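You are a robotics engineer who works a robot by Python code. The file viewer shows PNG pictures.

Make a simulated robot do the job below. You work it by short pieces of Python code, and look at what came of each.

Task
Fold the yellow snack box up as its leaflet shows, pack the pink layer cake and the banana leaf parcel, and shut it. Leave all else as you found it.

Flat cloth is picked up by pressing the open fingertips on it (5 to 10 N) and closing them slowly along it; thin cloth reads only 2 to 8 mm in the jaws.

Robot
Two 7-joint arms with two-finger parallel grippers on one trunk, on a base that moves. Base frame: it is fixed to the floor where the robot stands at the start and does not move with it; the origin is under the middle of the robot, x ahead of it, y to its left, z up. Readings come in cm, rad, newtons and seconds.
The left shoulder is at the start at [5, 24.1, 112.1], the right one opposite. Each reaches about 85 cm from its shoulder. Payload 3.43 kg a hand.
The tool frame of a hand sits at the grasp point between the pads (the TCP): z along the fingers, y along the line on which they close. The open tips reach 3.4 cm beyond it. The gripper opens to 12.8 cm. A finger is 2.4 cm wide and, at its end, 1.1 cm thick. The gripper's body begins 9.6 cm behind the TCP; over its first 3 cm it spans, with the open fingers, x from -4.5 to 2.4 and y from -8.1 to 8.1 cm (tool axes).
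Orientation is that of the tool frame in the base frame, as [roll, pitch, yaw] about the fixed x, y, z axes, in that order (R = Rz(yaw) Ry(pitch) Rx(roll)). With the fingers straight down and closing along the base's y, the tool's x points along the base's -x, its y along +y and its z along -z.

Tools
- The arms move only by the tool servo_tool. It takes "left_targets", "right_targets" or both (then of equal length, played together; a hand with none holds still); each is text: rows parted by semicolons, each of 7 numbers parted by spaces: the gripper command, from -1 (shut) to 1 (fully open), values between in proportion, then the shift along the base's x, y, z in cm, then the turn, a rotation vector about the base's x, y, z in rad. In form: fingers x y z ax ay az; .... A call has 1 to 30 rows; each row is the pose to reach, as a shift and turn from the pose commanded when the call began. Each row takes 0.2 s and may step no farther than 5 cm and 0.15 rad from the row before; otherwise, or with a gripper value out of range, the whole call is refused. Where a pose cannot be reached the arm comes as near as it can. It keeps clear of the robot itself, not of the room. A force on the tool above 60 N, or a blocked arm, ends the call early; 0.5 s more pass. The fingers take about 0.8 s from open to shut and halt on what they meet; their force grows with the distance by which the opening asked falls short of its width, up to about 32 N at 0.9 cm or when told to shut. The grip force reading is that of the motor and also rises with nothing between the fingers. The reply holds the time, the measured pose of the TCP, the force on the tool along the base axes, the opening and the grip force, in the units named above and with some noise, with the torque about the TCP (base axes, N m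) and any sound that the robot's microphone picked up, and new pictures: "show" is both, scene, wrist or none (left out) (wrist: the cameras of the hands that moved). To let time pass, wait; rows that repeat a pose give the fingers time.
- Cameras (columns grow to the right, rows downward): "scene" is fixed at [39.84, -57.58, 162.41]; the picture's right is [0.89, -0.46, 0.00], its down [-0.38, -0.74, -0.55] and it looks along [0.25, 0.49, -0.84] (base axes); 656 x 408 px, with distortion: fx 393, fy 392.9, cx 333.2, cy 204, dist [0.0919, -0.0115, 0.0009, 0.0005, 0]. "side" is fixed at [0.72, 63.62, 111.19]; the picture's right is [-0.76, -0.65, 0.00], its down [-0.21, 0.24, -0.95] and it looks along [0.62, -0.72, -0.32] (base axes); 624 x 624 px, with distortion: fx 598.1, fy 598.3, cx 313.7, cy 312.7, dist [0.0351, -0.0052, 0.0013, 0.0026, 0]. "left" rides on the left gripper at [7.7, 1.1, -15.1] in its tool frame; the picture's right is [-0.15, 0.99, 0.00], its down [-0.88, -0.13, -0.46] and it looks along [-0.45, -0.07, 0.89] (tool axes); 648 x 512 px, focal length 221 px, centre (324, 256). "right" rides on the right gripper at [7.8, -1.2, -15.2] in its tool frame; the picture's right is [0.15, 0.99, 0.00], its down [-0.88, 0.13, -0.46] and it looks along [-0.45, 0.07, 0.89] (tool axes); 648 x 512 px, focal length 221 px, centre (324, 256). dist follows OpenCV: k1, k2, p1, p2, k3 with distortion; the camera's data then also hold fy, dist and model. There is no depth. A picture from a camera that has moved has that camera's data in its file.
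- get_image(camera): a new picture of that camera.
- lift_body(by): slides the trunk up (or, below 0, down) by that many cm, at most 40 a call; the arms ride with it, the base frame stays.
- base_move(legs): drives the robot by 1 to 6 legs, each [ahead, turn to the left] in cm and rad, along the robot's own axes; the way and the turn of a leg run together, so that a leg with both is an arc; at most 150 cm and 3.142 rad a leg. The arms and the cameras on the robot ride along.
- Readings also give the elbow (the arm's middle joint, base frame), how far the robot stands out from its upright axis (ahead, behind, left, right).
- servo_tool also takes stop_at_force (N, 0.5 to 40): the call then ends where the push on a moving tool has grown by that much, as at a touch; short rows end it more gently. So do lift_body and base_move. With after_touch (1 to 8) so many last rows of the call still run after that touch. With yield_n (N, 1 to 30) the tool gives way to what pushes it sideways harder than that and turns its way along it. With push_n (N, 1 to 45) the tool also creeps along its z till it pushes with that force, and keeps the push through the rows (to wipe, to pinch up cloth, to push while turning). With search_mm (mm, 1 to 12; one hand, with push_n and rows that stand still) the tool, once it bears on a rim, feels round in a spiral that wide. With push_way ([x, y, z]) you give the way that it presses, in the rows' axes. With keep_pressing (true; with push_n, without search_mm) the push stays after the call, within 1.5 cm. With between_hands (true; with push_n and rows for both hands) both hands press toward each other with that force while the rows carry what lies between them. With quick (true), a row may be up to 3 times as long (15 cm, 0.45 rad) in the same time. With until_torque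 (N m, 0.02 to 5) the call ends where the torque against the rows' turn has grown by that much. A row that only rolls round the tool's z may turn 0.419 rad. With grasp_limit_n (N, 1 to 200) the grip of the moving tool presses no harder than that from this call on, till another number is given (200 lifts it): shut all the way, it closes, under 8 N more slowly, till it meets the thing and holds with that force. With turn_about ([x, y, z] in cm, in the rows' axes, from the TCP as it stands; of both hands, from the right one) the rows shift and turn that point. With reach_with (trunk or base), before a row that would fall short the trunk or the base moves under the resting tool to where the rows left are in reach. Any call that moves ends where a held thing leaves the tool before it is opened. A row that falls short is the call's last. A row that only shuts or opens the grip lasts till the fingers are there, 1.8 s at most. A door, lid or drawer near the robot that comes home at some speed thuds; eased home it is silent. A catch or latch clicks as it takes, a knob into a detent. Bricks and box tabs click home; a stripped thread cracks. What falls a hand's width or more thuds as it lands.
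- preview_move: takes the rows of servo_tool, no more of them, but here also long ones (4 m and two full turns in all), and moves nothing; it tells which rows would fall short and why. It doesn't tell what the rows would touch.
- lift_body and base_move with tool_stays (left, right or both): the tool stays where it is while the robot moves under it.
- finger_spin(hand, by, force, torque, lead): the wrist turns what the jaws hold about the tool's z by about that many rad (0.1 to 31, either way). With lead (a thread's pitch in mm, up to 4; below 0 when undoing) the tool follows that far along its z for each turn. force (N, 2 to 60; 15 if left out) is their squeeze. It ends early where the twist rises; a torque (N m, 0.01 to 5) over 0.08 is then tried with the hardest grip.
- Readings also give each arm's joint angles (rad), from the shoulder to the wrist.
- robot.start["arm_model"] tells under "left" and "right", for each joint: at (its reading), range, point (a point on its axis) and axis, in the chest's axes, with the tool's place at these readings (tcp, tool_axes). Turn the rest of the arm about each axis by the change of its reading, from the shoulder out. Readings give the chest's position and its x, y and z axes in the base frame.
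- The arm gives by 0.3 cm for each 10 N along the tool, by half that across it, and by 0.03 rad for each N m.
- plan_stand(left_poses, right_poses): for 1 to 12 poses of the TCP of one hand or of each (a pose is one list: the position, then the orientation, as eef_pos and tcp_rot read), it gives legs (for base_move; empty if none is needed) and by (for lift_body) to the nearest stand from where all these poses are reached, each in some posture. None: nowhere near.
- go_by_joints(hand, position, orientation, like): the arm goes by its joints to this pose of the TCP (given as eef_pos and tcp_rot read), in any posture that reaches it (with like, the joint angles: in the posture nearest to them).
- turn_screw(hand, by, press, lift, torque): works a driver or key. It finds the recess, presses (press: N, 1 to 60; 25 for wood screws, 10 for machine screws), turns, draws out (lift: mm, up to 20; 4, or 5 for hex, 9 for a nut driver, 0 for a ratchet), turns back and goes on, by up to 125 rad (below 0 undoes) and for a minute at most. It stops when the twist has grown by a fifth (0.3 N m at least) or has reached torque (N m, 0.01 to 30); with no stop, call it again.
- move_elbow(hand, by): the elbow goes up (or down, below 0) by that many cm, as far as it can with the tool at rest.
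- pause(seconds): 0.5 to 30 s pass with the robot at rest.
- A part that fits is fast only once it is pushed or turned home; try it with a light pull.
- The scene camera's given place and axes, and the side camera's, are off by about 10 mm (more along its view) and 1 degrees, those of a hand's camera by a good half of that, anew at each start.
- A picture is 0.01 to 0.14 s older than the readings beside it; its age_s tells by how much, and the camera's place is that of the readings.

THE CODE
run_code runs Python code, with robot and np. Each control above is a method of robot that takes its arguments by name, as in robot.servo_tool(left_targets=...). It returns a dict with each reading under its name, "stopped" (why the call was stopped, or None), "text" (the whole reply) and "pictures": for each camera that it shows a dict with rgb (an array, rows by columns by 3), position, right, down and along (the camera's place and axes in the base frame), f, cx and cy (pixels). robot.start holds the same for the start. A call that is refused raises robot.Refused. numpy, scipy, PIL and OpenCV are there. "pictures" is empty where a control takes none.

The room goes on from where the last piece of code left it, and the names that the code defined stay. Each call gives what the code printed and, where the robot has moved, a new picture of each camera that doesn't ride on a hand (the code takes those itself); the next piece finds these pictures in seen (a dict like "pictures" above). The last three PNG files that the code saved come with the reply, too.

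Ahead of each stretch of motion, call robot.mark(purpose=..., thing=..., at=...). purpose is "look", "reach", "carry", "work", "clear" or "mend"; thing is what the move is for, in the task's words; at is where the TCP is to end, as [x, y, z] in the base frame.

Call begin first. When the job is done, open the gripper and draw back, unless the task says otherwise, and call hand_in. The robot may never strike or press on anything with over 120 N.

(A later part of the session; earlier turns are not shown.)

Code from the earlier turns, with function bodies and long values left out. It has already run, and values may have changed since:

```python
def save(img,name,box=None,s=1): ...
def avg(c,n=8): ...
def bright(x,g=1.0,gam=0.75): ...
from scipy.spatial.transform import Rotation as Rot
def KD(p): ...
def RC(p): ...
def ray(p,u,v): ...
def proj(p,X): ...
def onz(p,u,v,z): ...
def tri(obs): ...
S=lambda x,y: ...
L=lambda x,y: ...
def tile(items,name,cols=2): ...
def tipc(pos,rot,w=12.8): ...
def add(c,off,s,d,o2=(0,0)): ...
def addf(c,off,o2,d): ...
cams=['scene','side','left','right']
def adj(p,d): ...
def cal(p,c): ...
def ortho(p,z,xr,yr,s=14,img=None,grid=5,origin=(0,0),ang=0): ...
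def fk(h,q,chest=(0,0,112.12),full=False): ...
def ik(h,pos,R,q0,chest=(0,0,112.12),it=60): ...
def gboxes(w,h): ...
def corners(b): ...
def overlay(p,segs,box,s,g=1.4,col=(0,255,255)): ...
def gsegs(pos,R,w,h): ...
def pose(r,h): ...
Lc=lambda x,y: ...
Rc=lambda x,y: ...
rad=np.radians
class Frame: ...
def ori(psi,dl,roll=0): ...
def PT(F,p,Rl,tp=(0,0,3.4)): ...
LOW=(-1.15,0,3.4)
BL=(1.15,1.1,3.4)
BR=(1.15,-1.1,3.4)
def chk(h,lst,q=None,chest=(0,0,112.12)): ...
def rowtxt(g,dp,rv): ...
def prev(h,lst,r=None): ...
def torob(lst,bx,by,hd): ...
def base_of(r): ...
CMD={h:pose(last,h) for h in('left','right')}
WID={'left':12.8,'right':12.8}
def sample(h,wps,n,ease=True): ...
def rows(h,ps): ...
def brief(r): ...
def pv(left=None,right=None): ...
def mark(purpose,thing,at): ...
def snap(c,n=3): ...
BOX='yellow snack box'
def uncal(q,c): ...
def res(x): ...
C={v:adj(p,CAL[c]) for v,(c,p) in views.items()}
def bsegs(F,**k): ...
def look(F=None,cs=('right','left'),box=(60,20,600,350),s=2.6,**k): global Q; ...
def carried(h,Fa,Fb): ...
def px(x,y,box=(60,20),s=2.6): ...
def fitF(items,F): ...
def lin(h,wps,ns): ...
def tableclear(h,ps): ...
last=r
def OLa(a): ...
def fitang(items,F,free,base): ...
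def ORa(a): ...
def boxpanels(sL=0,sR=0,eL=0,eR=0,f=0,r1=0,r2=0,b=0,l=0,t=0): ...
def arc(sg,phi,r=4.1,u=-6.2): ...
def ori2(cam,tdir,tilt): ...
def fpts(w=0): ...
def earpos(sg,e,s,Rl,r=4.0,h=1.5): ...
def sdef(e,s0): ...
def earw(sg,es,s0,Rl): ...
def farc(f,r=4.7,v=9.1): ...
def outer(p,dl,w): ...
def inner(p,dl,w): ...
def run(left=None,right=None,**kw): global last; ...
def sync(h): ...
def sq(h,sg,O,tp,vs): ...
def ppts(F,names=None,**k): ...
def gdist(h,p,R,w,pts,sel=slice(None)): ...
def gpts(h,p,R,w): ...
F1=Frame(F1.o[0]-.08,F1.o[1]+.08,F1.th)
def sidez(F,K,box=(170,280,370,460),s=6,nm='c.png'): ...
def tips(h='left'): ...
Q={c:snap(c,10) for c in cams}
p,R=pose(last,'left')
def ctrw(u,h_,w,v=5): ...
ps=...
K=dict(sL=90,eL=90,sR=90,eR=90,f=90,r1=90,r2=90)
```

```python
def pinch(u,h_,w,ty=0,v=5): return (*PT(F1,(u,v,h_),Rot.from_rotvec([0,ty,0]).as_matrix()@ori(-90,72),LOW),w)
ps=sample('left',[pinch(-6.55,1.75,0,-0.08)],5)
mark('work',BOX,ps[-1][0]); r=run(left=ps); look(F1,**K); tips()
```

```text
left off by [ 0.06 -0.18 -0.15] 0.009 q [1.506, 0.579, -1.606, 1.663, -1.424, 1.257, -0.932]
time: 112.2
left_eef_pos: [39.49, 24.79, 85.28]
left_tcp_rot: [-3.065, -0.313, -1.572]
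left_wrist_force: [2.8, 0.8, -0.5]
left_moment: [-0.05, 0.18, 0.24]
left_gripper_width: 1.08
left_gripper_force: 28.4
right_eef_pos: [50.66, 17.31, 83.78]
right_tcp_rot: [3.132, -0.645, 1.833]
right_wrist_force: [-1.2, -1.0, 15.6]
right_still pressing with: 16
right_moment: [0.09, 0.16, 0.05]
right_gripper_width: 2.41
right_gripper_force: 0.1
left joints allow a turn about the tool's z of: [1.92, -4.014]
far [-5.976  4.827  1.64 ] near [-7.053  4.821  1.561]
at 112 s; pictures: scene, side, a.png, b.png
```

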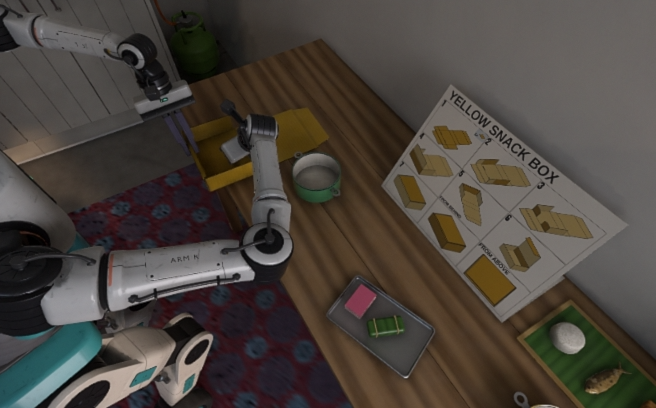

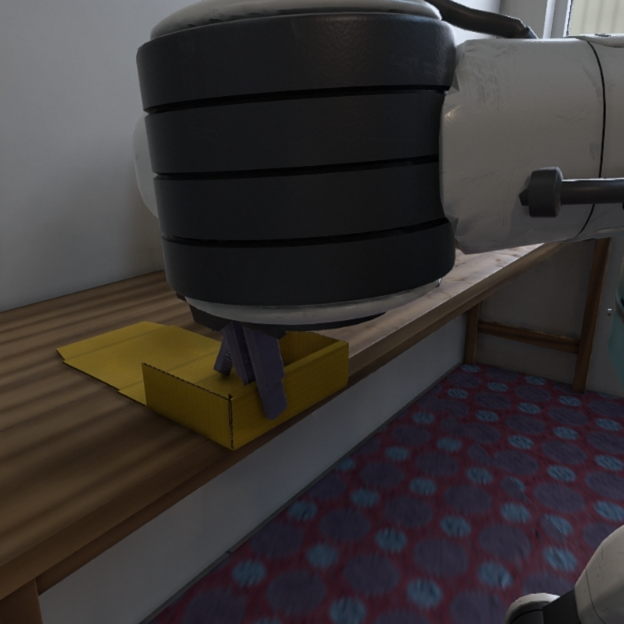

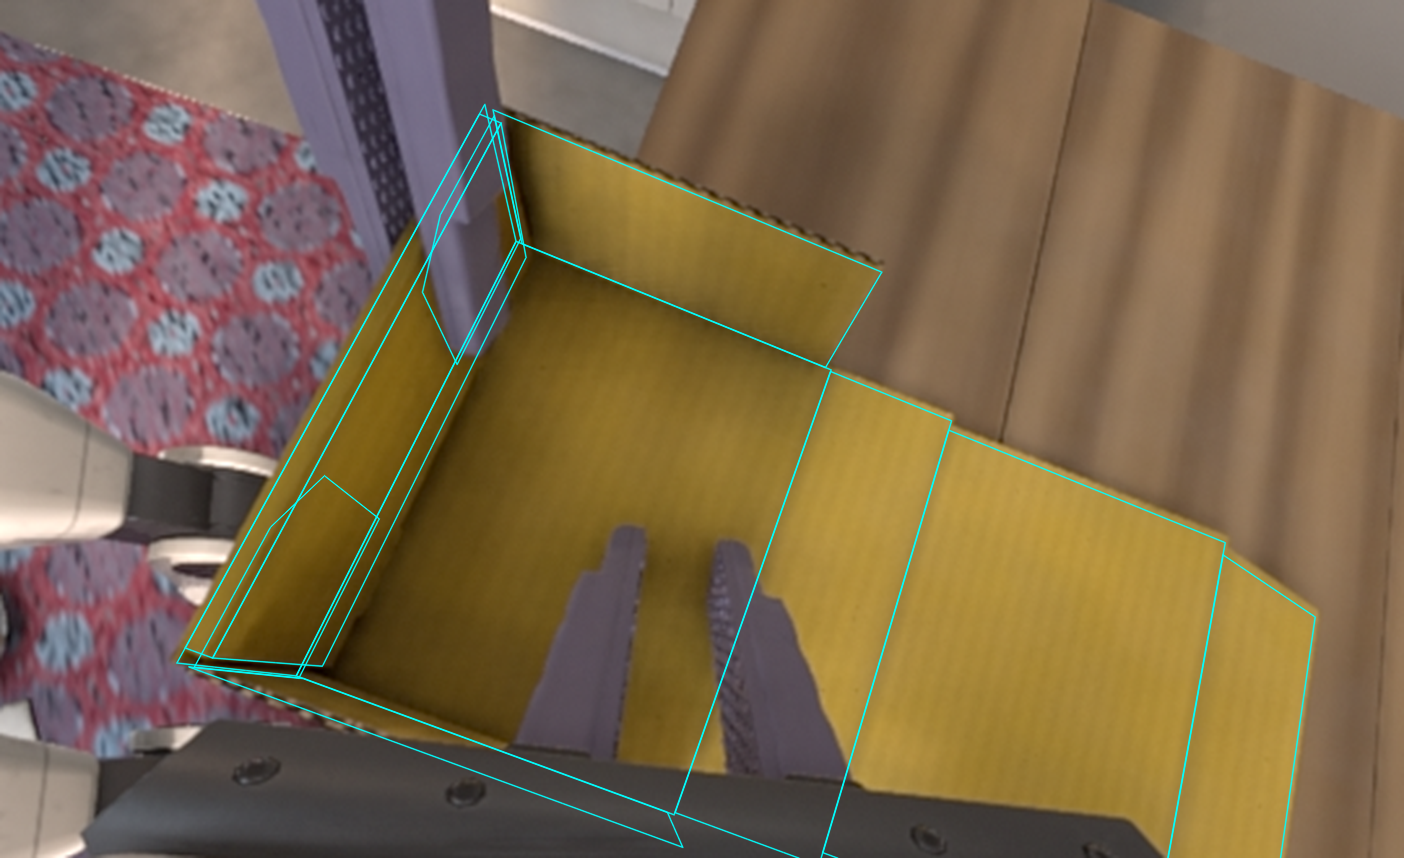

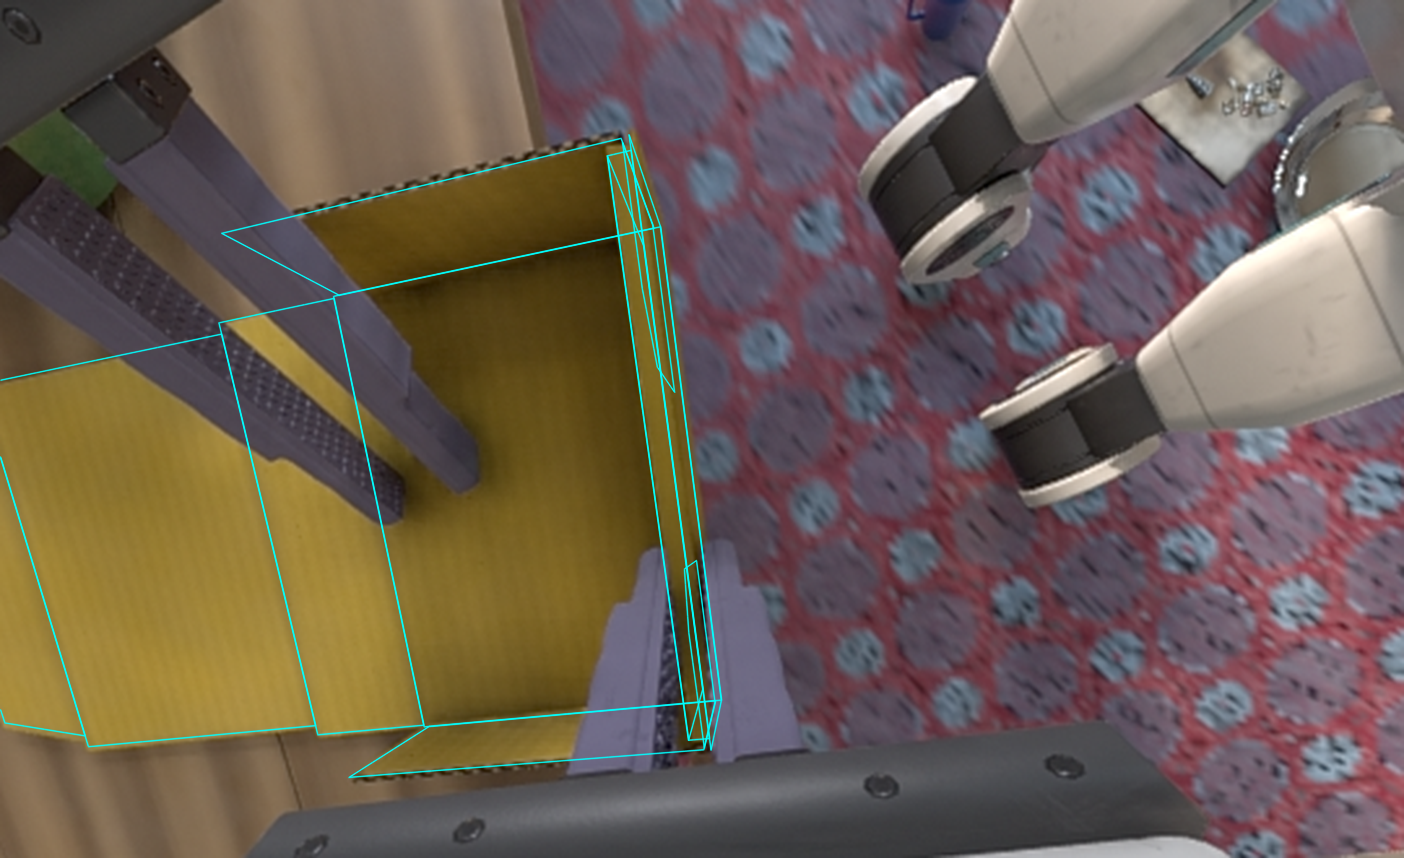

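```python
ps=sample('left',[pinch(-6.6,1.6,0,0.04)],5)
mark('work',BOX,ps[-1][0]); r=run(left=ps); look(F1,cs=('left',),**K); tips()
save(bright(snap('right',8)['rgb'],2.2,.65),'b.png',(115,45,290,295),5)
```

```text
left off by [-0.15 -0.09  0.13] 0.018 q [1.506, 0.517, -1.6, 1.545, -1.347, 1.344, -0.976]
time: 113.5
left_eef_pos: [39.66, 24.88, 85.42]
left_tcp_rot: [3.116, -0.32, -1.539]
left_wrist_force: [-2.7, 1.2, 3.0]
left_moment: [-0.13, -0.67, 0.05]
left_gripper_width: 0.86
left_gripper_force: 22.7
right_eef_pos: [50.65, 17.31, 83.78]
right_tcp_rot: [3.131, -0.645, 1.833]
right_wrist_force: [-0.7, -1.1, 16.5]
right_still pressing with: 16
right_moment: [0.08, 0.14, 0.03]
right_gripper_width: 2.41
right_gripper_force: 0.1
left joints allow a turn about the tool's z of: [1.92, -4.363]
far [-6.261  4.89   1.721] near [-7.121  4.884  1.742]
at 113 s; pictures: scene, side, a.png, b.png
```

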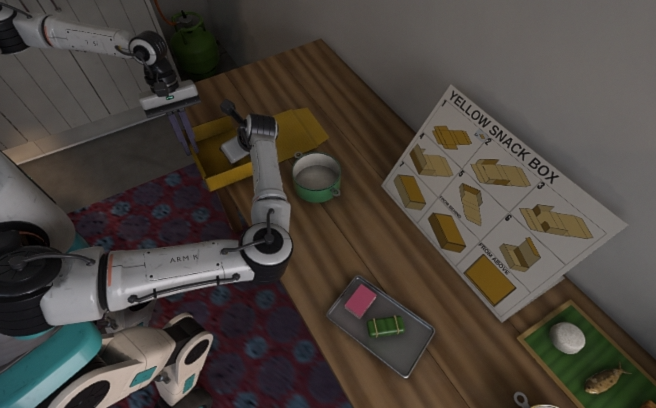

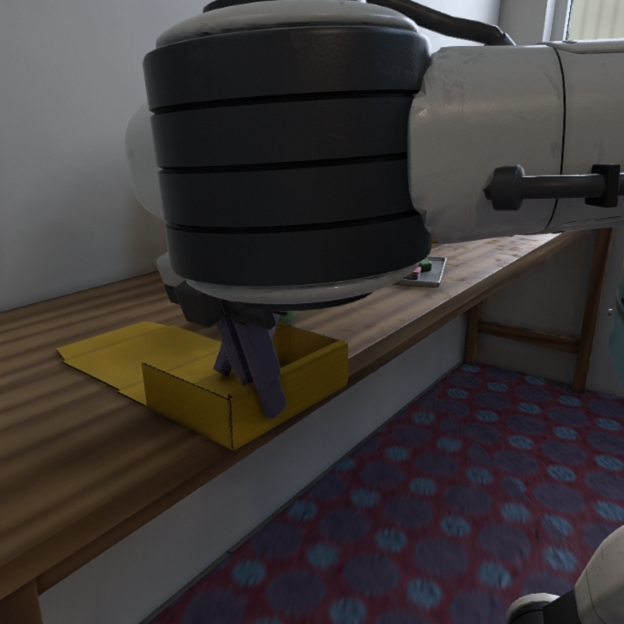

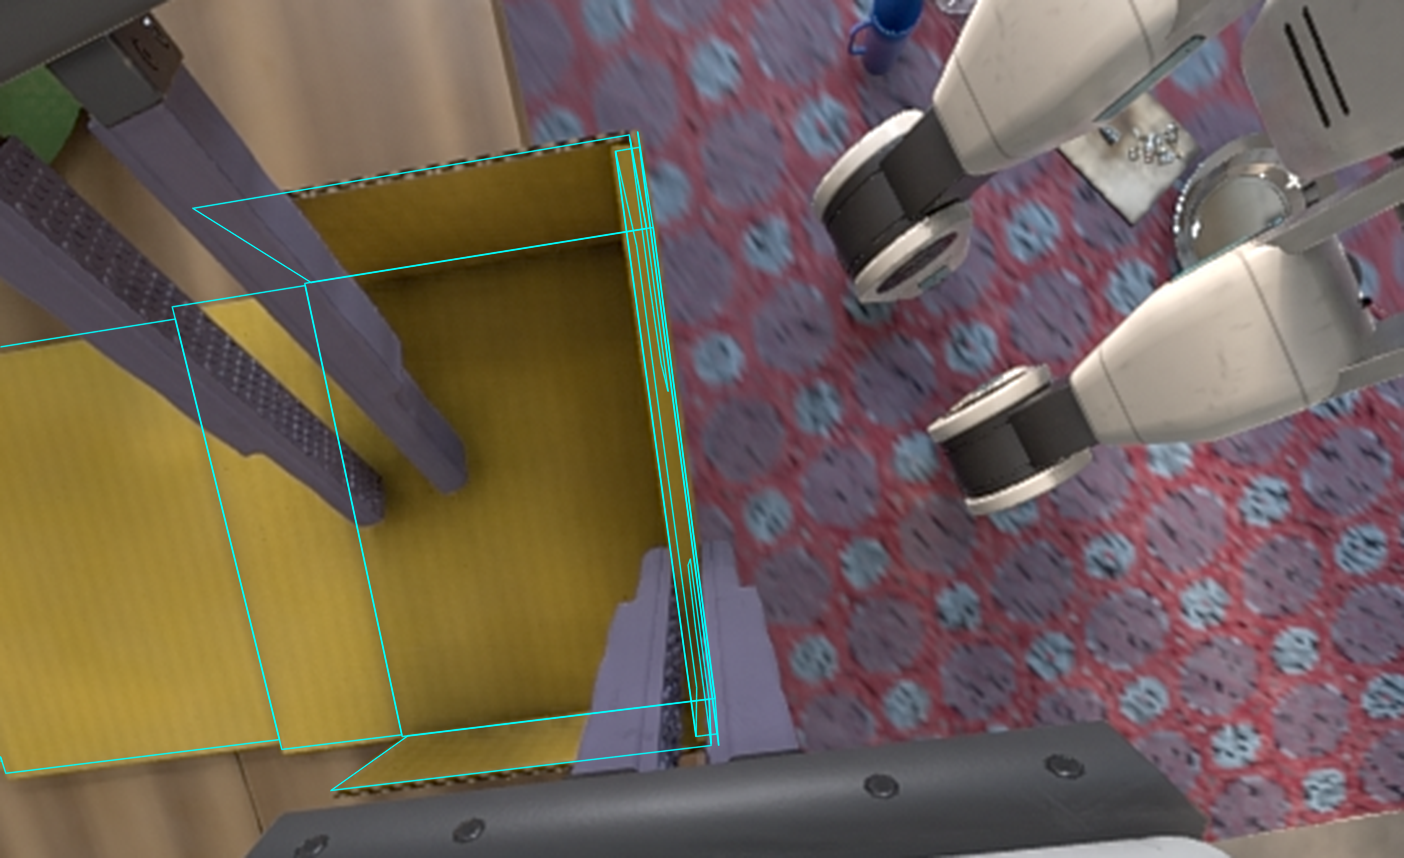

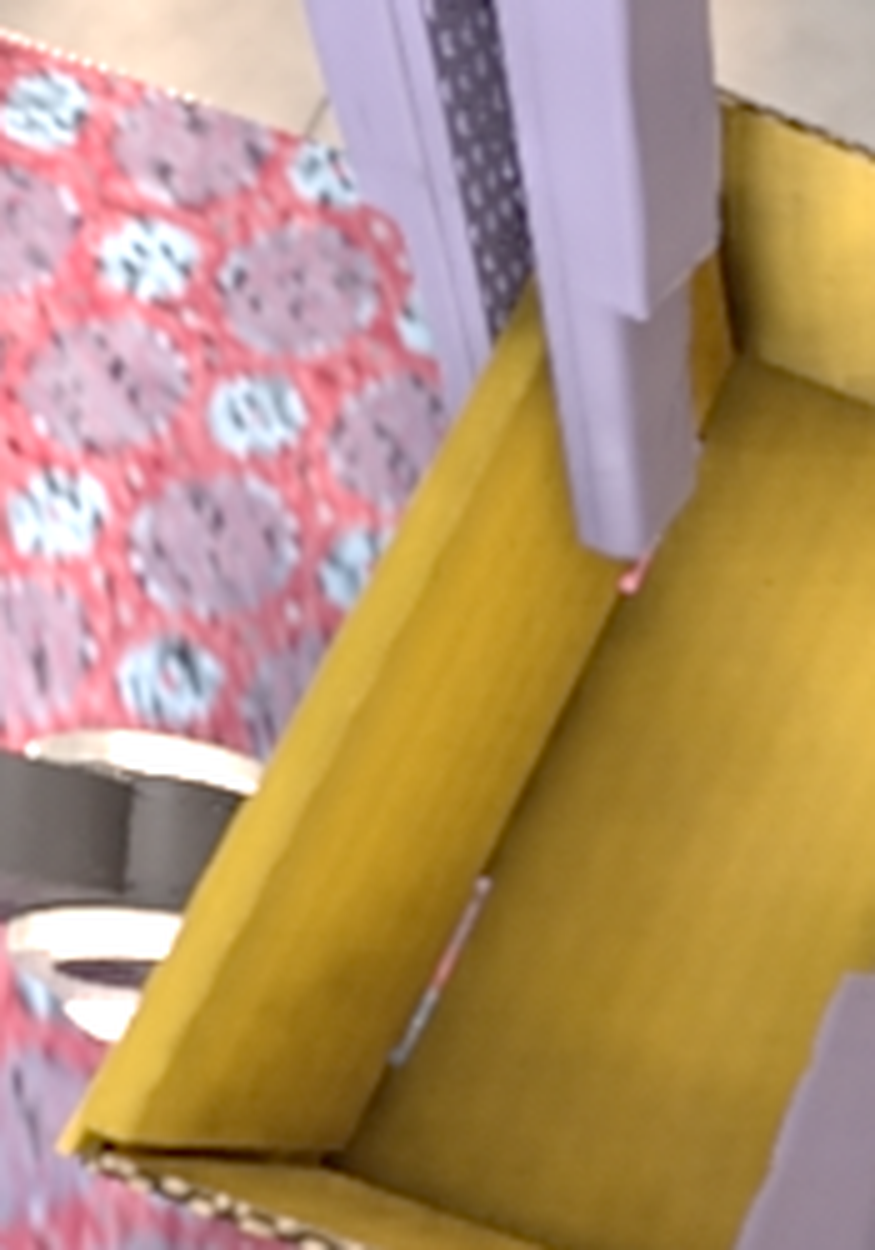

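```python
print(last['text']); print([k for k in last if 'left' not in k and 'right' not in k])
q=snap('right',10); save(bright(q['rgb'],2.4,.65),'a.png',(120,200,240,300),11)
save(bright(snap('side',10)['rgb'],2.2,.7),'b.png',(205,325,360,455),8)
```

```text
time: 113.5
left_eef_pos: [39.66, 24.88, 85.42]
left_tcp_rot: [3.116, -0.32, -1.539]
left_wrist_force: [-2.7, 1.2, 3.0]
left_moment: [-0.13, -0.67, 0.05]
left_gripper_width: 0.86
left_gripper_force: 22.7
left_joint angles: [1.506, 0.517, -1.6, 1.545, -1.347, 1.344, -0.976]
left_elbow: [14.65, 47.86, 109.58]
right_eef_pos: [50.65, 17.31, 83.78]
right_tcp_rot: [3.131, -0.645, 1.833]
right_wrist_force: [-0.7, -1.1, 16.5]
right_still pressing with: 16
right_moment: [0.08, 0.14, 0.03]
right_gripper_width: 2.41
right_gripper_force: 0.1
right_joint angles: [1.229, 0.62, -1.356, 1.511, -1.48, 1.021, -0.649]
right_elbow: [43.63, -24.75, 103.34]
left joints allow a turn about the tool's z of: [1.92, -4.363]
trunk travel left (down, up): [-28.7, 11.4]
robot x, y, heading: [0.23, 0.29, 0.42]
stands out: [59.0, 28.0, 43.9, 47.4]
chest position: [-0.17, -0.0, 111.61]
chest axes: [[0.9123, 0.4094, 0.0018], [-0.4094, 0.9123, -0.0002], [-0.0017, -0.0005, 1.0]]
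['stopped', 'text', 'time', 'robot x, y, heading', 'stands out', 'chest position', 'chest axes', 'pictures']
at 113 s; pictures: a.png, b.png
```

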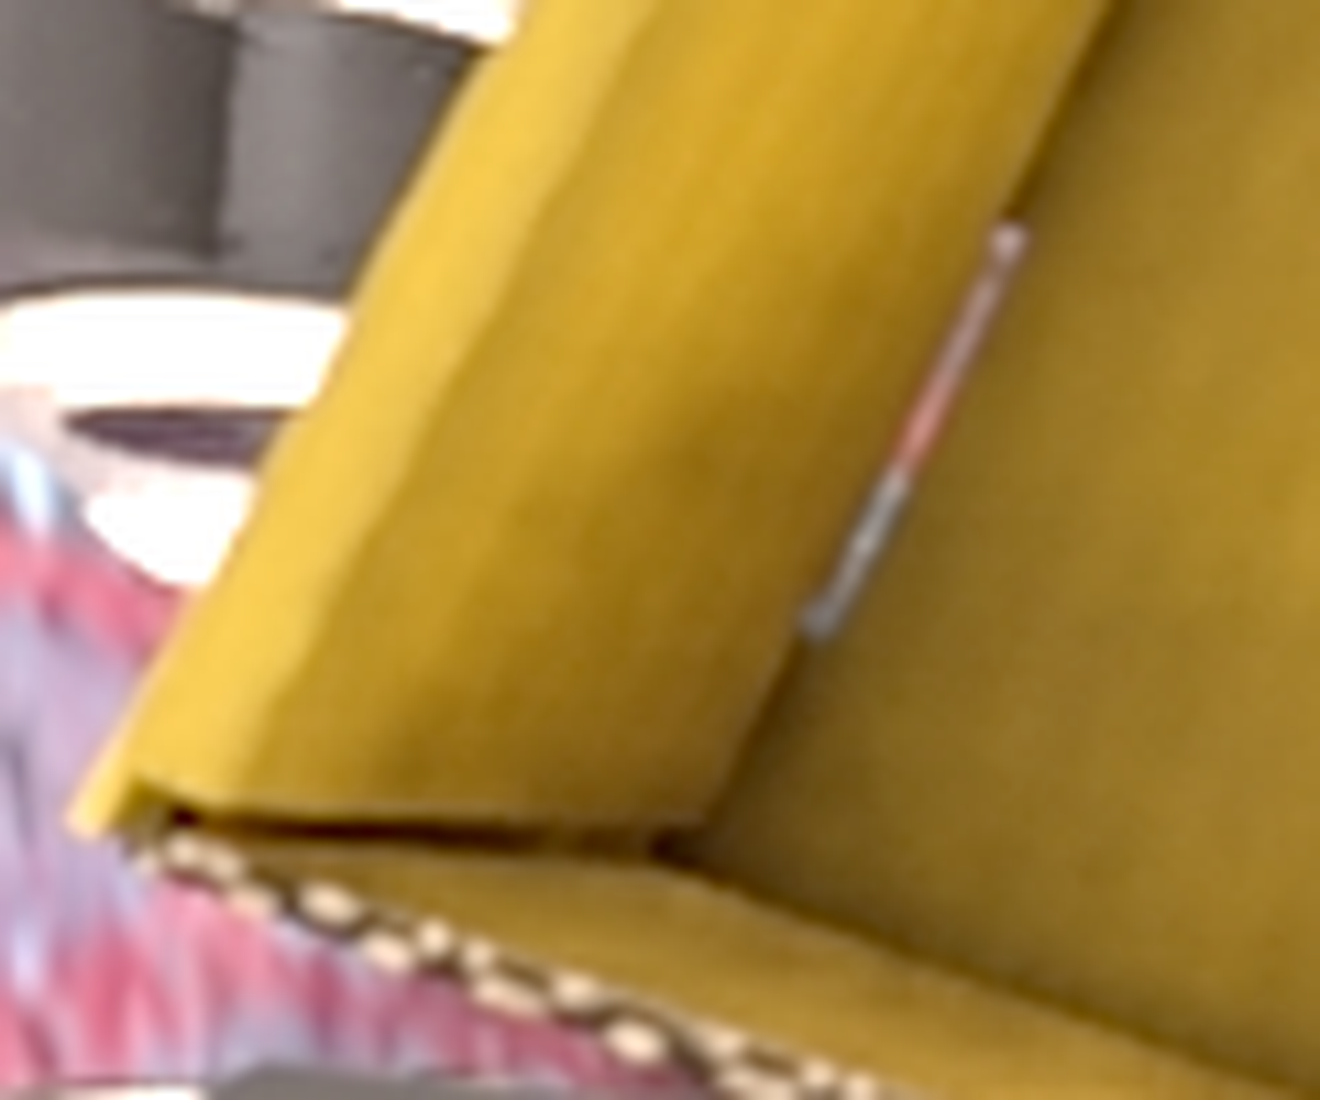

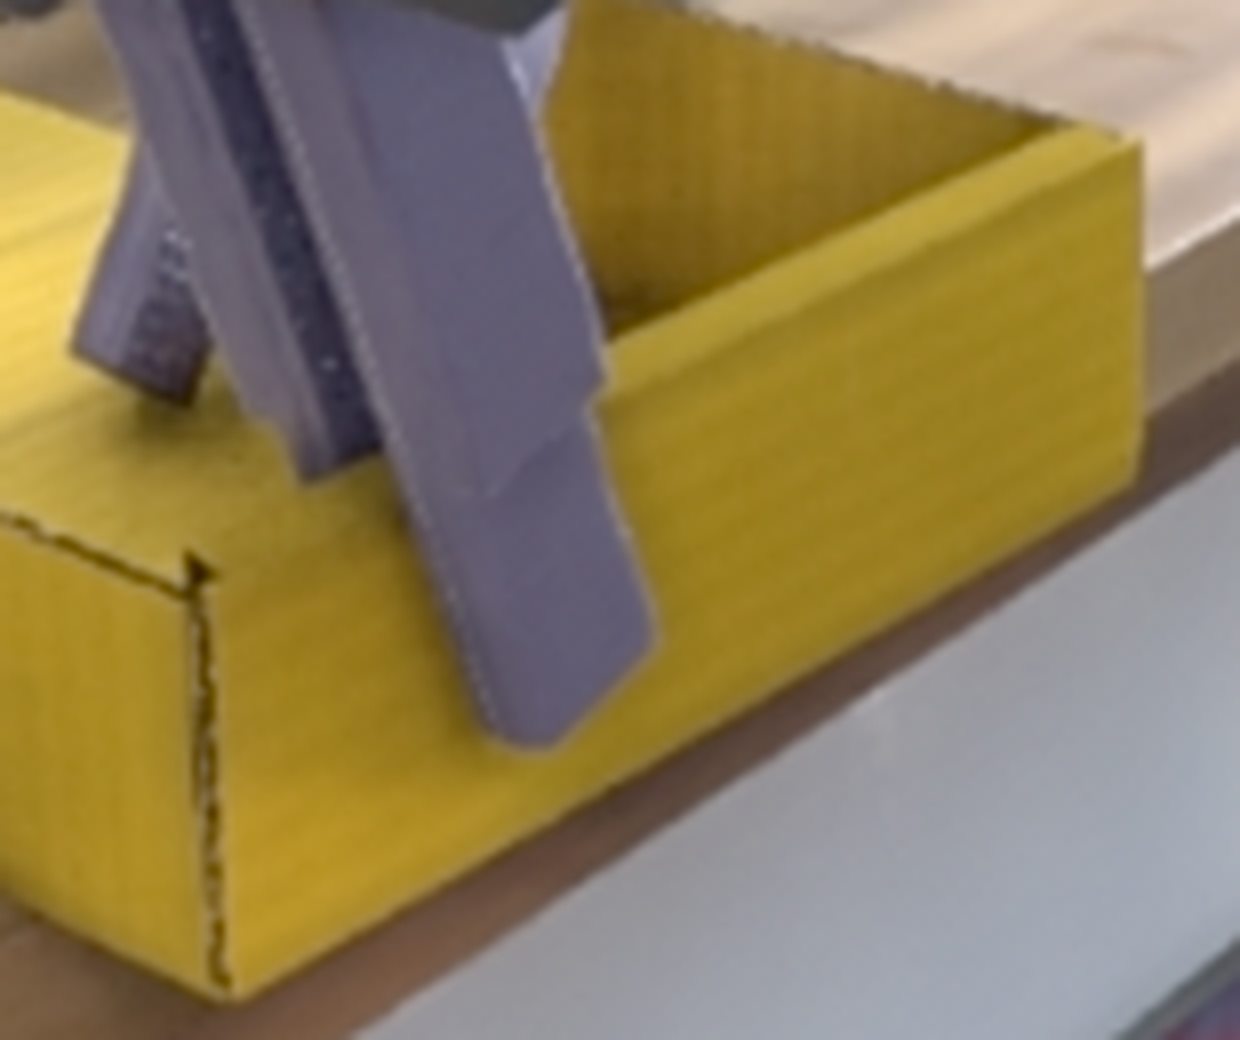

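```python
def flapframe(b,l,t):
    Pc=np.array([6.8,0,0])+5.4*np.array([np.cos(rad(b)),0,np.sin(rad(b))])+12.7*np.array([np.cos(rad(b+l)),0,np.sin(rad(b+l))])
    B=rad(b+l+t); return Pc,np.array([np.cos(B),0,np.sin(B)])
def flappose(F,b,l,t,sx=-1,a=1.6,v=5.2,chi=0):
    Pc,d=flapframe(b,l,t); z=np.array([0,-1.,0])*np.cos(rad(chi))+d*np.sin(rad(chi)); xx=sx*(d*np.cos(rad(chi))+np.array([0,1.,0])*np.sin(rad(chi)))
    return PT(F,Pc+a*d+[0,v,0],np.stack([xx,np.cross(z,xx),z],1))
seq=[(0,0,0),(30,0,0),(60,0,0),(90,0,0),(90,0,45),(90,0,95),(70,5,75),(55,5,52),(80,20,70),(88,45,90),(88,70,100),(85,83,95)]
for cx,cy,H in[(52.5,24,102),(52.5,28,102)]:
  F2=Frame(cx,cy,rad(H))
  print('F2',cx,cy,H,'edge margins',[round(float(P_[0]-(44.85-.077*P_[1])),1) for P_ in F2.w([[6.8,9.2,0],[-6.8,9.2,0],[26.5,7.7,0],[25.3,5.2,0]])])
  for sx,q0_ in[(-1,[0,.5,-.3,1.85,-1.3,0.3,2.9]),(-1,[-.29,.25,-.06,1.85,0,0,1.5])]:
    chk('left',torob([(str(k),flappose(F2,*k,sx=sx)) for k in seq],0,0,.42),q0_); print()
```

```text
F2 52.5 24 102 edge margins [-0.5, 1.3, -1.7, 1.0]
left (0, 0, 0)  err 0.00 0.000 [-0.17  0.46 -0.12  1.73  0.01  0.08  1.99] elbow [ 2. 38. 84.] wrist [32. 33. 80.]
left (30, 0, 0) err 0.00 0.000 [-0.15  0.53 -0.12  2.06 -0.03 -0.25  1.57] elbow [ 3. 39. 85.] wrist [31. 31. 90.]
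left (60, 0, 0) err 0.00 0.000 [ 0.01  0.55 -0.33  2.29 -0.24 -0.63  1.24] elbow [ 7. 40. 85.] wrist [30. 24. 97.]
left (90, 0, 0) err 0.00 0.000 [ 0.25  0.42 -0.72  2.33 -0.51 -0.97  0.83] elbow [14. 36. 85.] wrist [ 28.  14. 100.]
left (90, 0, 45) err 0.00 0.000 [ 0.4   0.52 -0.91  2.31 -0.58 -1.08  0.25] elbow [17. 38. 87.] wrist [27. 13. 99.]
left (90, 0, 95) err 0.00 0.000 [ 0.51  0.59 -1.06  2.29 -0.63 -1.14 -0.47] elbow [19. 40. 89.] wrist [27. 12. 98.]
left (70, 5, 75) err 0.00 0.000 [ 0.31  0.67 -0.78  2.32 -0.52 -0.94  0.05] elbow [14. 42. 89.] wrist [28. 18. 98.]
left (55, 5, 52) err 0.00 0.000 [ 0.1   0.67 -0.49  2.29 -0.41 -0.71  0.6 ] elbow [ 9. 43. 88.] wrist [30. 23. 97.]
left (80, 20, 70) err 0.00 0.000 [ 0.4   0.48 -0.97  2.28 -0.64 -1.1  -0.34] elbow [17. 37. 87.] wrist [27. 11. 98.]
left (88, 45, 90) err 0.00 0.000 [ 0.43  0.33 -1.18  2.1  -0.86 -1.16 -1.12] elbow [18. 32. 85.] wrist [26.  4. 94.]
left (88, 70, 100) err 0.00 0.000 [ 0.4   0.28 -1.26  1.94 -1.   -1.13 -1.58] elbow [17. 31. 84.] wrist [25.  2. 89.]
left (85, 83, 95) err 0.00 0.000 [ 0.34  0.27 -1.23  1.87 -1.07 -1.08 -1.63] elbow [16. 30. 84.] wrist [25.  2. 87.]

left (0, 0, 0)  err 0.00 0.000 [-0.16  0.49 -0.15  1.73  0.44  0.09  1.59] elbow [ 3. 38. 85.] wrist [32. 33. 80.]
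left (30, 0, 0) err 0.00 0.000 [-0.16  0.45 -0.07  2.06  0.23 -0.26  1.26] elbow [ 3. 38. 84.] wrist [31. 31. 90.]
left (60, 0, 0) err 0.00 0.000 [-0.03  0.42 -0.25  2.29 -0.11 -0.61  1.01] elbow [ 6. 36. 84.] wrist [30. 24. 97.]
left (90, 0, 0) err 0.00 0.000 [ 0.18  0.34 -0.64  2.33 -0.49 -0.92  0.72] elbow [12. 33. 83.] wrist [ 28.  14. 100.]
left (90, 0, 45) err 0.00 0.000 [ 0.34  0.48 -0.85  2.31 -0.57 -1.04  0.18] elbow [16. 37. 86.] wrist [27. 13. 99.]
left (90, 0, 95) err 0.00 0.000 [ 0.47  0.57 -1.02  2.29 -0.63 -1.12 -0.51] elbow [18. 39. 88.] wrist [27. 12. 98.]
left (70, 5, 75) err 0.00 0.000 [ 0.28  0.64 -0.74  2.32 -0.51 -0.92  0.  ] elbow [13. 41. 88.] wrist [28. 18. 98.]
left (55, 5, 52) err 0.00 0.000 [ 0.08  0.63 -0.45  2.29 -0.38 -0.69  0.53] elbow [ 9. 42. 87.] wrist [30. 23. 97.]
left (80, 20, 70) err 0.00 0.000 [ 0.38  0.47 -0.94  2.28 -0.64 -1.08 -0.36] elbow [17. 37. 86.] wrist [27. 11. 98.]
left (88, 45, 90) err 0.00 0.000 [ 0.42  0.32 -1.17  2.1  -0.86 -1.15 -1.13] elbow [18. 32. 85.] wrist [26.  4. 94.]
left (88, 70, 100) err 0.00 0.000 [ 0.39  0.28 -1.25  1.94 -1.   -1.13 -1.59] elbow [17. 31. 84.] wrist [25.  2. 89.]
left (85, 83, 95) err 0.00 0.000 [ 0.34  0.27 -1.23  1.87 -1.07 -1.07 -1.63] elbow [16. 30. 84.] wrist [25.  2. 87.]

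F2 52.5 28 102 edge margins [-0.2, 1.6, -1.4, 1.3]
left (0, 0, 0)  err 0.00 0.000 [-0.11  0.56 -0.14  1.64  0.08  0.14  2.02] elbow [ 4. 40. 86.] wrist [33. 37. 80.]
left (30, 0, 0) err 0.00 0.000 [-0.12  0.63 -0.09  1.97  0.07 -0.18  1.59] elbow [ 4. 42. 87.] wrist [33. 34. 90.]
left (60, 0, 0) err 0.00 0.000 [ 0.02  0.64 -0.25  2.23 -0.14 -0.55  1.26] elbow [ 7. 42. 87.] wrist [31. 27. 97.]
left (90, 0, 0) err 0.00 0.000 [ 0.25  0.54 -0.62  2.32 -0.41 -0.9   0.87] elbow [13. 39. 86.] wrist [ 29.  18. 100.]
left (90, 0, 45) err 0.00 0.000 [ 0.42  0.66 -0.85  2.31 -0.5  -1.    0.33] elbow [17. 42. 89.] wrist [29. 16. 99.]
left (90, 0, 95) err 0.00 0.000 [ 0.55  0.73 -1.05  2.29 -0.57 -1.07 -0.37] elbow [19. 44. 92.] wrist [29. 16. 98.]
left (70, 5, 75) err 0.00 0.000 [ 0.36  0.82 -0.77  2.29 -0.48 -0.87  0.19] elbow [14. 46. 92.] wrist [30. 21. 98.]
left (55, 5, 52) err 0.00 0.000 [ 0.13  0.83 -0.47  2.24 -0.39 -0.64  0.76] elbow [10. 46. 91.] wrist [31. 26. 97.]
left (80, 20, 70) err 0.00 0.000 [ 0.47  0.64 -0.96  2.28 -0.57 -1.05 -0.22] elbow [18. 41. 90.] wrist [29. 15. 98.]
left (88, 45, 90) err 0.00 0.000 [ 0.5   0.47 -1.18  2.13 -0.79 -1.14 -1.04] elbow [19. 36. 87.] wrist [27.  8. 94.]
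left (88, 70, 100) err 0.00 0.000 [ 0.45  0.41 -1.25  1.98 -0.94 -1.11 -1.52] elbow [18. 35. 86.] wrist [27.  6. 89.]
left (85, 83, 95) err 0.00 0.000 [ 0.38  0.38 -1.22  1.92 -1.02 -1.05 -1.58] elbow [17. 34. 85.] wrist [27.  6. 87.]

left (0, 0, 0)  err 0.00 0.000 [-0.1   0.61 -0.2   1.64  0.51  0.16  1.64] elbow [ 4. 42. 86.] wrist [33. 37. 80.]
left (30, 0, 0) err 0.00 0.000 [-0.12  0.57 -0.05  1.97  0.34 -0.2   1.27] elbow [ 4. 41. 86.] wrist [33. 34. 90.]
left (60, 0, 0) err 0.00 0.000 [-0.01  0.51 -0.17  2.23  0.02 -0.54  1.01] elbow [ 7. 39. 85.] wrist [31. 27. 97.]
left (90, 0, 0) err 0.00 0.000 [ 0.17  0.43 -0.53  2.32 -0.36 -0.85  0.71] elbow [12. 36. 84.] wrist [ 29.  18. 100.]
left (90, 0, 45) err 0.00 0.000 [ 0.34  0.6  -0.76  2.31 -0.48 -0.96  0.23] elbow [15. 40. 88.] wrist [29. 16. 99.]
left (90, 0, 95) err 0.00 0.000 [ 0.49  0.7  -0.98  2.29 -0.56 -1.04 -0.42] elbow [18. 43. 91.] wrist [29. 16. 98.]
left (70, 5, 75) err 0.00 0.000 [ 0.3   0.78 -0.7   2.29 -0.46 -0.84  0.11] elbow [13. 45. 91.] wrist [30. 21. 98.]
left (55, 5, 52) err 0.00 0.000 [ 0.09  0.76 -0.4   2.24 -0.33 -0.61  0.64] elbow [ 9. 45. 89.] wrist [31. 26. 97.]
left (80, 20, 70) err 0.00 0.000 [ 0.43  0.62 -0.92  2.28 -0.57 -1.03 -0.26] elbow [17. 41. 89.] wrist [29. 15. 98.]
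left (88, 45, 90) err 0.00 0.000 [ 0.47  0.46 -1.16  2.13 -0.79 -1.13 -1.06] elbow [19. 36. 87.] wrist [27.  8. 94.]
left (88, 70, 100) err 0.00 0.000 [ 0.44  0.4  -1.24  1.98 -0.95 -1.1  -1.53] elbow [18. 35. 86.] wrist [27.  6. 89.]
left (85, 83, 95) err 0.00 0.000 [ 0.37  0.38 -1.21  1.92 -1.02 -1.04 -1.58] elbow [16. 34. 85.] wrist [27.  6. 87.]
at 113 s; pictures: none, as the robot has not moved
```

```python
ps=lin('left',[[pinch(-6.65,1.6,0,0.0)],[pinch(-6.65,-0.3,0,0.0)]],[3,8])
mark('work',BOX,ps[-1][0]); r=run(left=ps,grasp_limit_n=10,stop_at_force=26); tips()
q=snap('right',8); save(bright(q['rgb'],2.4,.65),'a.png',(120,200,240,300),11)
save(bright(snap('side',8)['rgb'],2.2,.7),'b.png',(205,325,360,455),8)
```

```text
left off by [ 0.06 -0.    1.82] 0.007 q [1.501, 0.532, -1.597, 1.574, -1.368, 1.325, -0.967]
time: 116.0
left_eef_pos: [39.67, 24.97, 85.21]
left_tcp_rot: [3.14, -0.319, -1.549]
left_wrist_force: [-1.3, 1.4, 1.4]
left_moment: [-0.18, -0.03, 0.03]
left_gripper_width: 0.9
left_gripper_force: 9.9
right_eef_pos: [50.66, 17.3, 83.78]
right_tcp_rot: [3.13, -0.649, 1.832]
right_wrist_force: [0.3, -1.6, 17.4]
right_still pressing with: 16
right_moment: [0.1, 0.17, 0.05]
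right_gripper_width: 2.41
right_gripper_force: 0.0
left joints allow a turn about the tool's z of: [1.92, -4.363]
heard: click, click
stopped in row 10 (left hand): the force on the tool changed by as much as was asked; the commanded pose now lies on the row's line, as far along as the tool got
far [-6.148  4.983  1.52 ] near [-7.048  4.979  1.522]
at 116 s; pictures: scene, side, a.png, b.png
```

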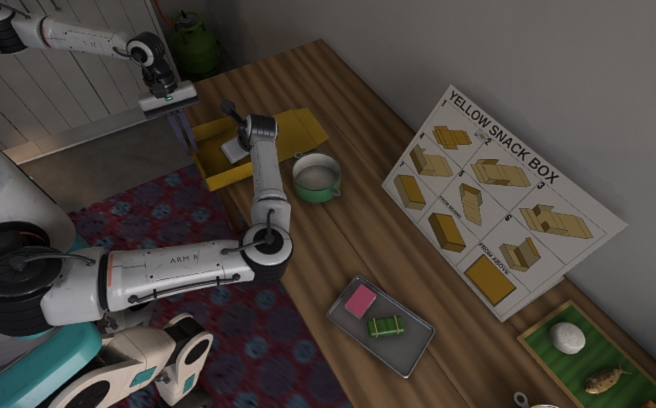

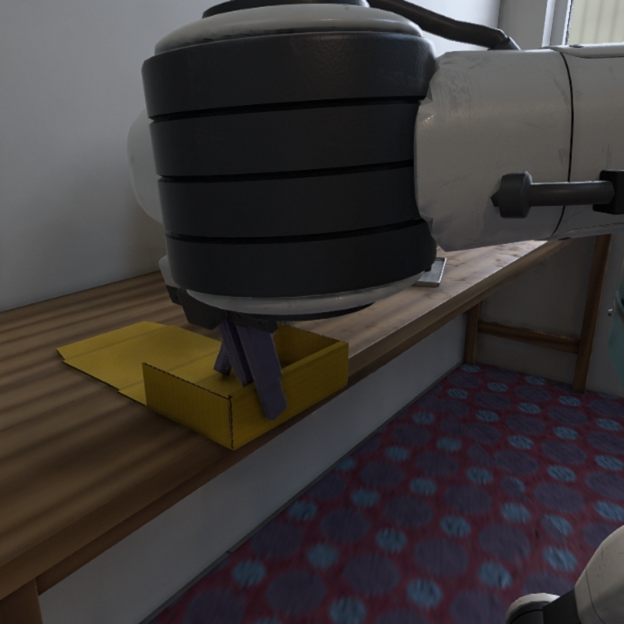

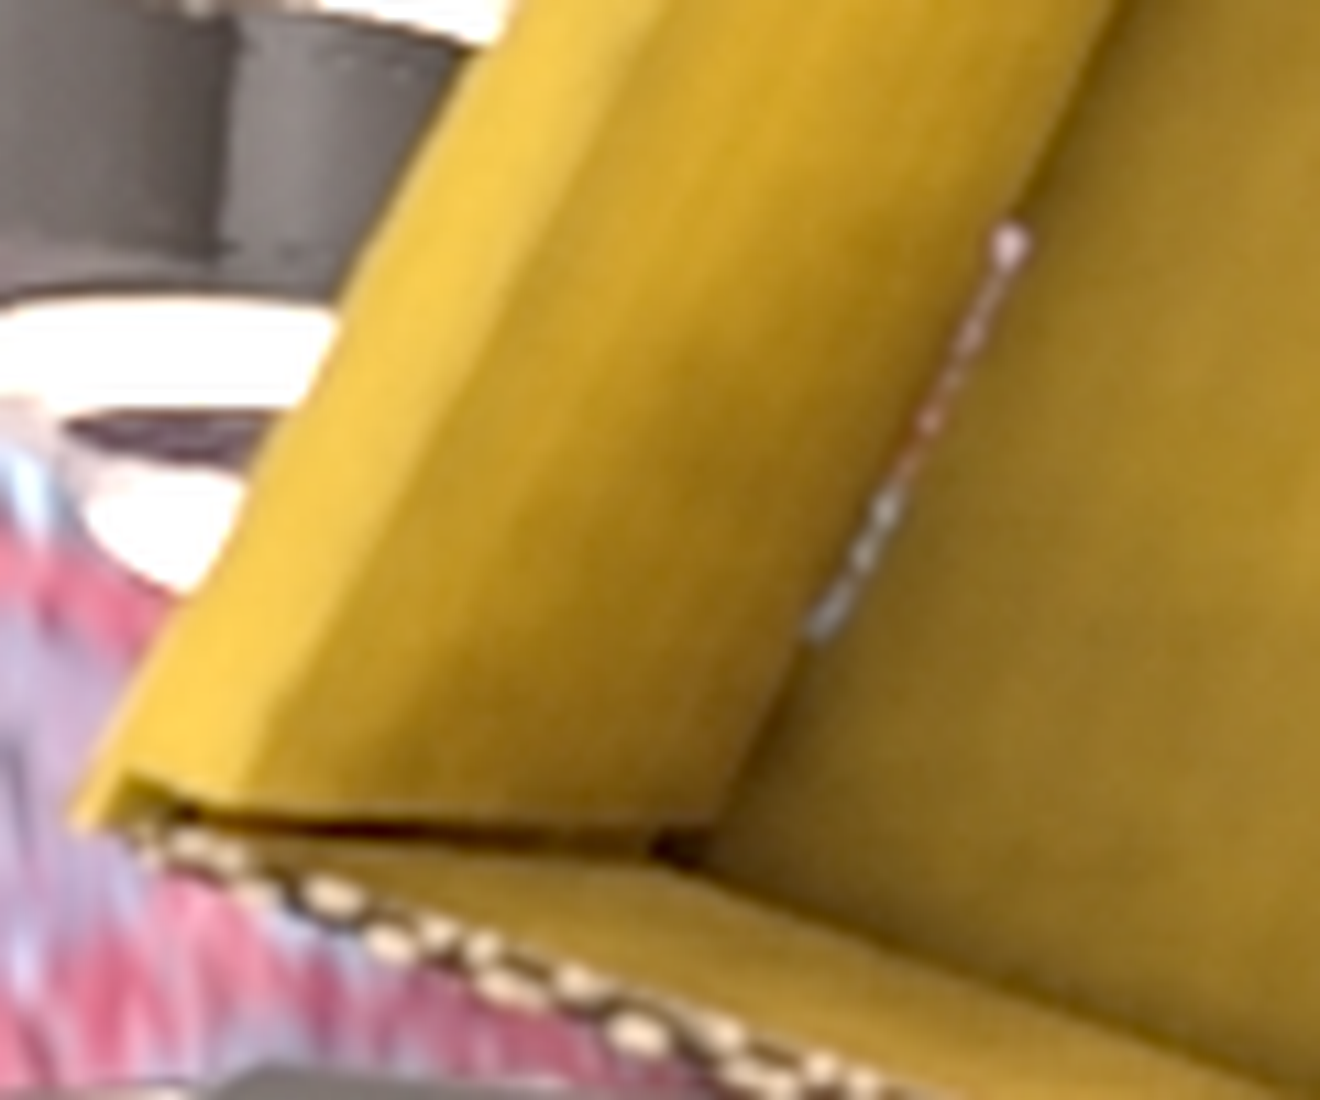

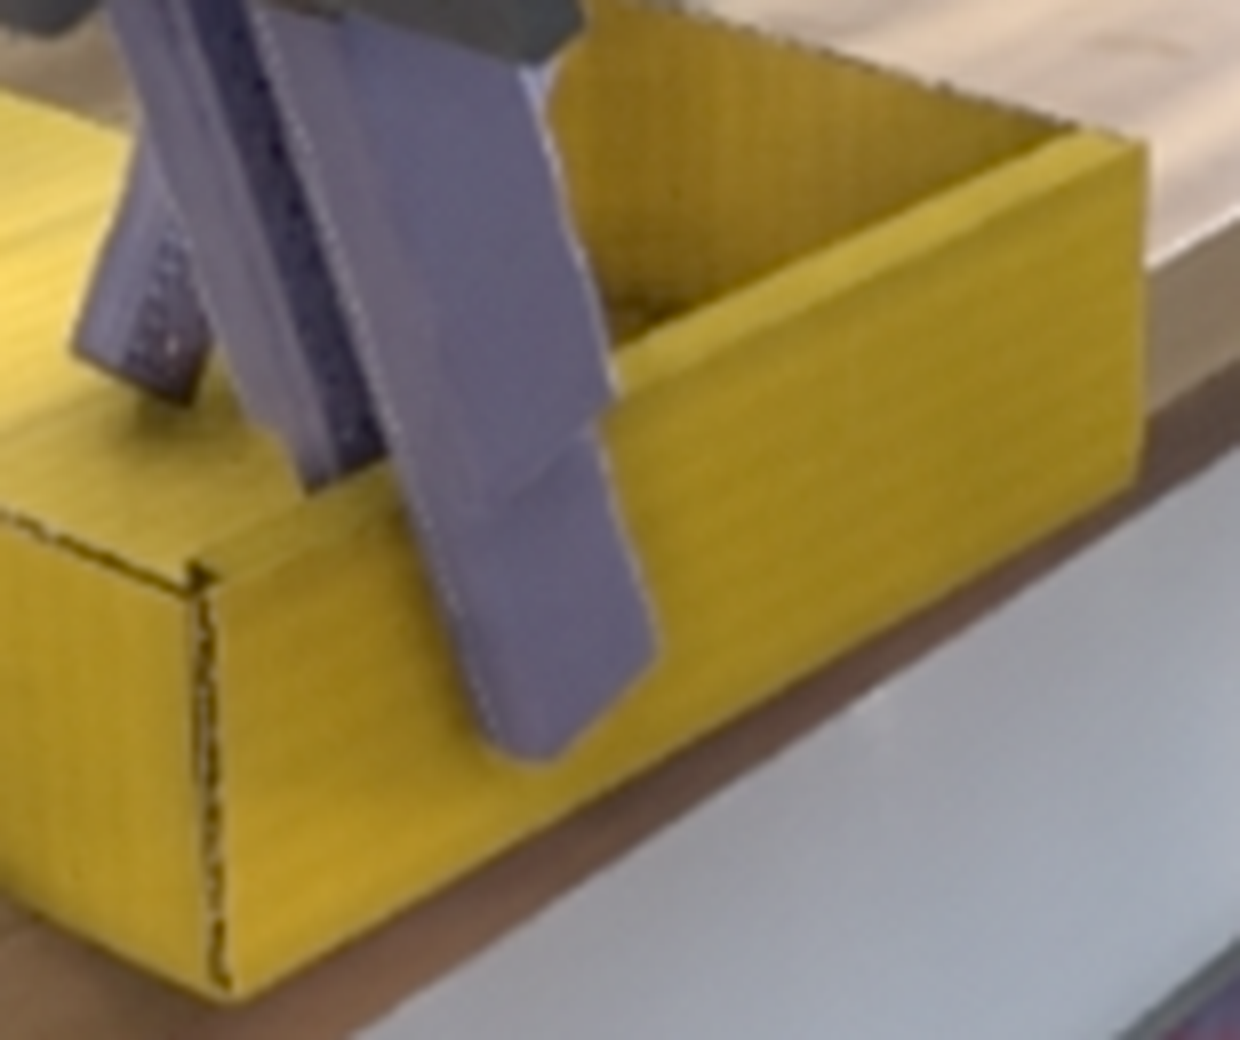

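```python
sync('left'); WID['left']=0
pr,Rr=pose(last,'right'); CMD['right']=(pr-[0,0,.95],Rr)
F1=Frame(F1.o[0]-.1,F1.o[1],F1.th+.003)
F2=Frame(54,29.7,rad(92))
OH2=ori(-12,43)
pc,Rc_=carried('left',F1,F2)
Rw=(*PT(F2,(-22,4,9),OH2,LOW),5); Rh=(*PT(F2,(1.2,1,0.2),OH2,LOW),5)
Ls=[(*CMD['left'],0),(pc,Rc_,0),(pc+[0,0,7],Rc_,2),(*flappose(F2,0,0,0,v=11),3)]+[(*flappose(F2,*k),0) for k in seq]
Rs=[Rw,Rw,Rw,Rh]+[Rh]*8+[(*PT(F2,(-7.5,-2,4),OH2),0)]*4
pv(Ls,Rs)
print([round(Rot.from_matrix(Ls[i+1][1]@Ls[i][1].T).magnitude(),2) for i in range(len(Ls)-1)])
print(onz(C['scene'],1060/3.3,128/3.3,80),onz(C['scene'],171.5,91.5,80),onz(C['l3'],72/2,318/2,80),onz(C['l3'],292/2,499/2,80))
```

```text
preview: left hand would fall short: row 4, 9, 10, 11, 12, 13 (row 4: joint 5 at its end (1 is at the shoulder); short by 16.3 cm and 0.925 rad; another posture of the arm reaches the last pose; with reach_with the robot looks for a place from which the rows are in reach)
[1.59, 0.0, 1.92, 0.0, 0.52, 0.52, 0.52, 0.79, 0.87, 0.61, 0.66, 1.01, 0.93, 0.61, 0.09]
[95.003 57.433 80.   ] [41.349 53.088 80.   ] [94.947 57.684 80.   ] [58.823 54.454 80.   ]
at 116 s; pictures: scene, side
```

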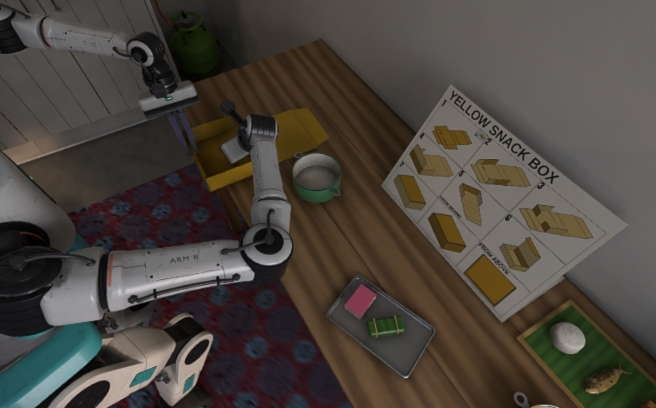

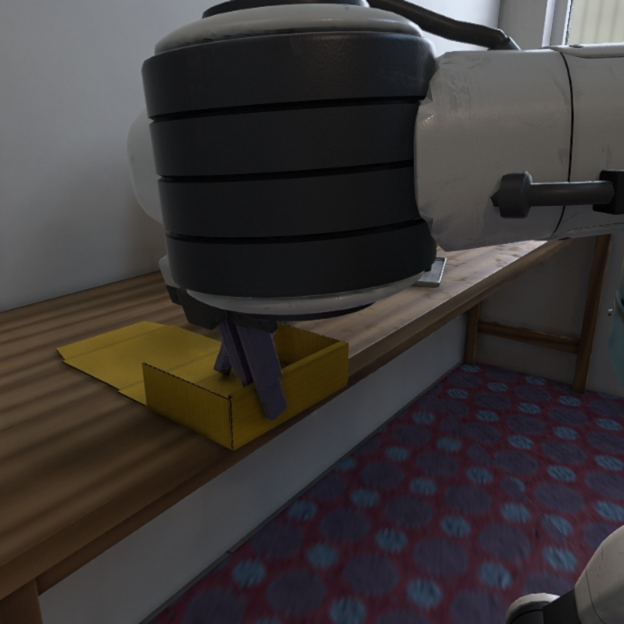

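```python
print(seq)
print(LOW,BL,BR)
look(F1,cs=('scene','side'),**K)
```

```text
[(0, 0, 0), (30, 0, 0), (60, 0, 0), (90, 0, 0), (90, 0, 45), (90, 0, 95), (70, 5, 75), (55, 5, 52), (80, 20, 70), (88, 45, 90), (88, 70, 100), (85, 83, 95)]
(-1.15, 0, 3.4) (1.15, 1.1, 3.4) (1.15, -1.1, 3.4)
at 116 s; pictures: a.png, b.png
```

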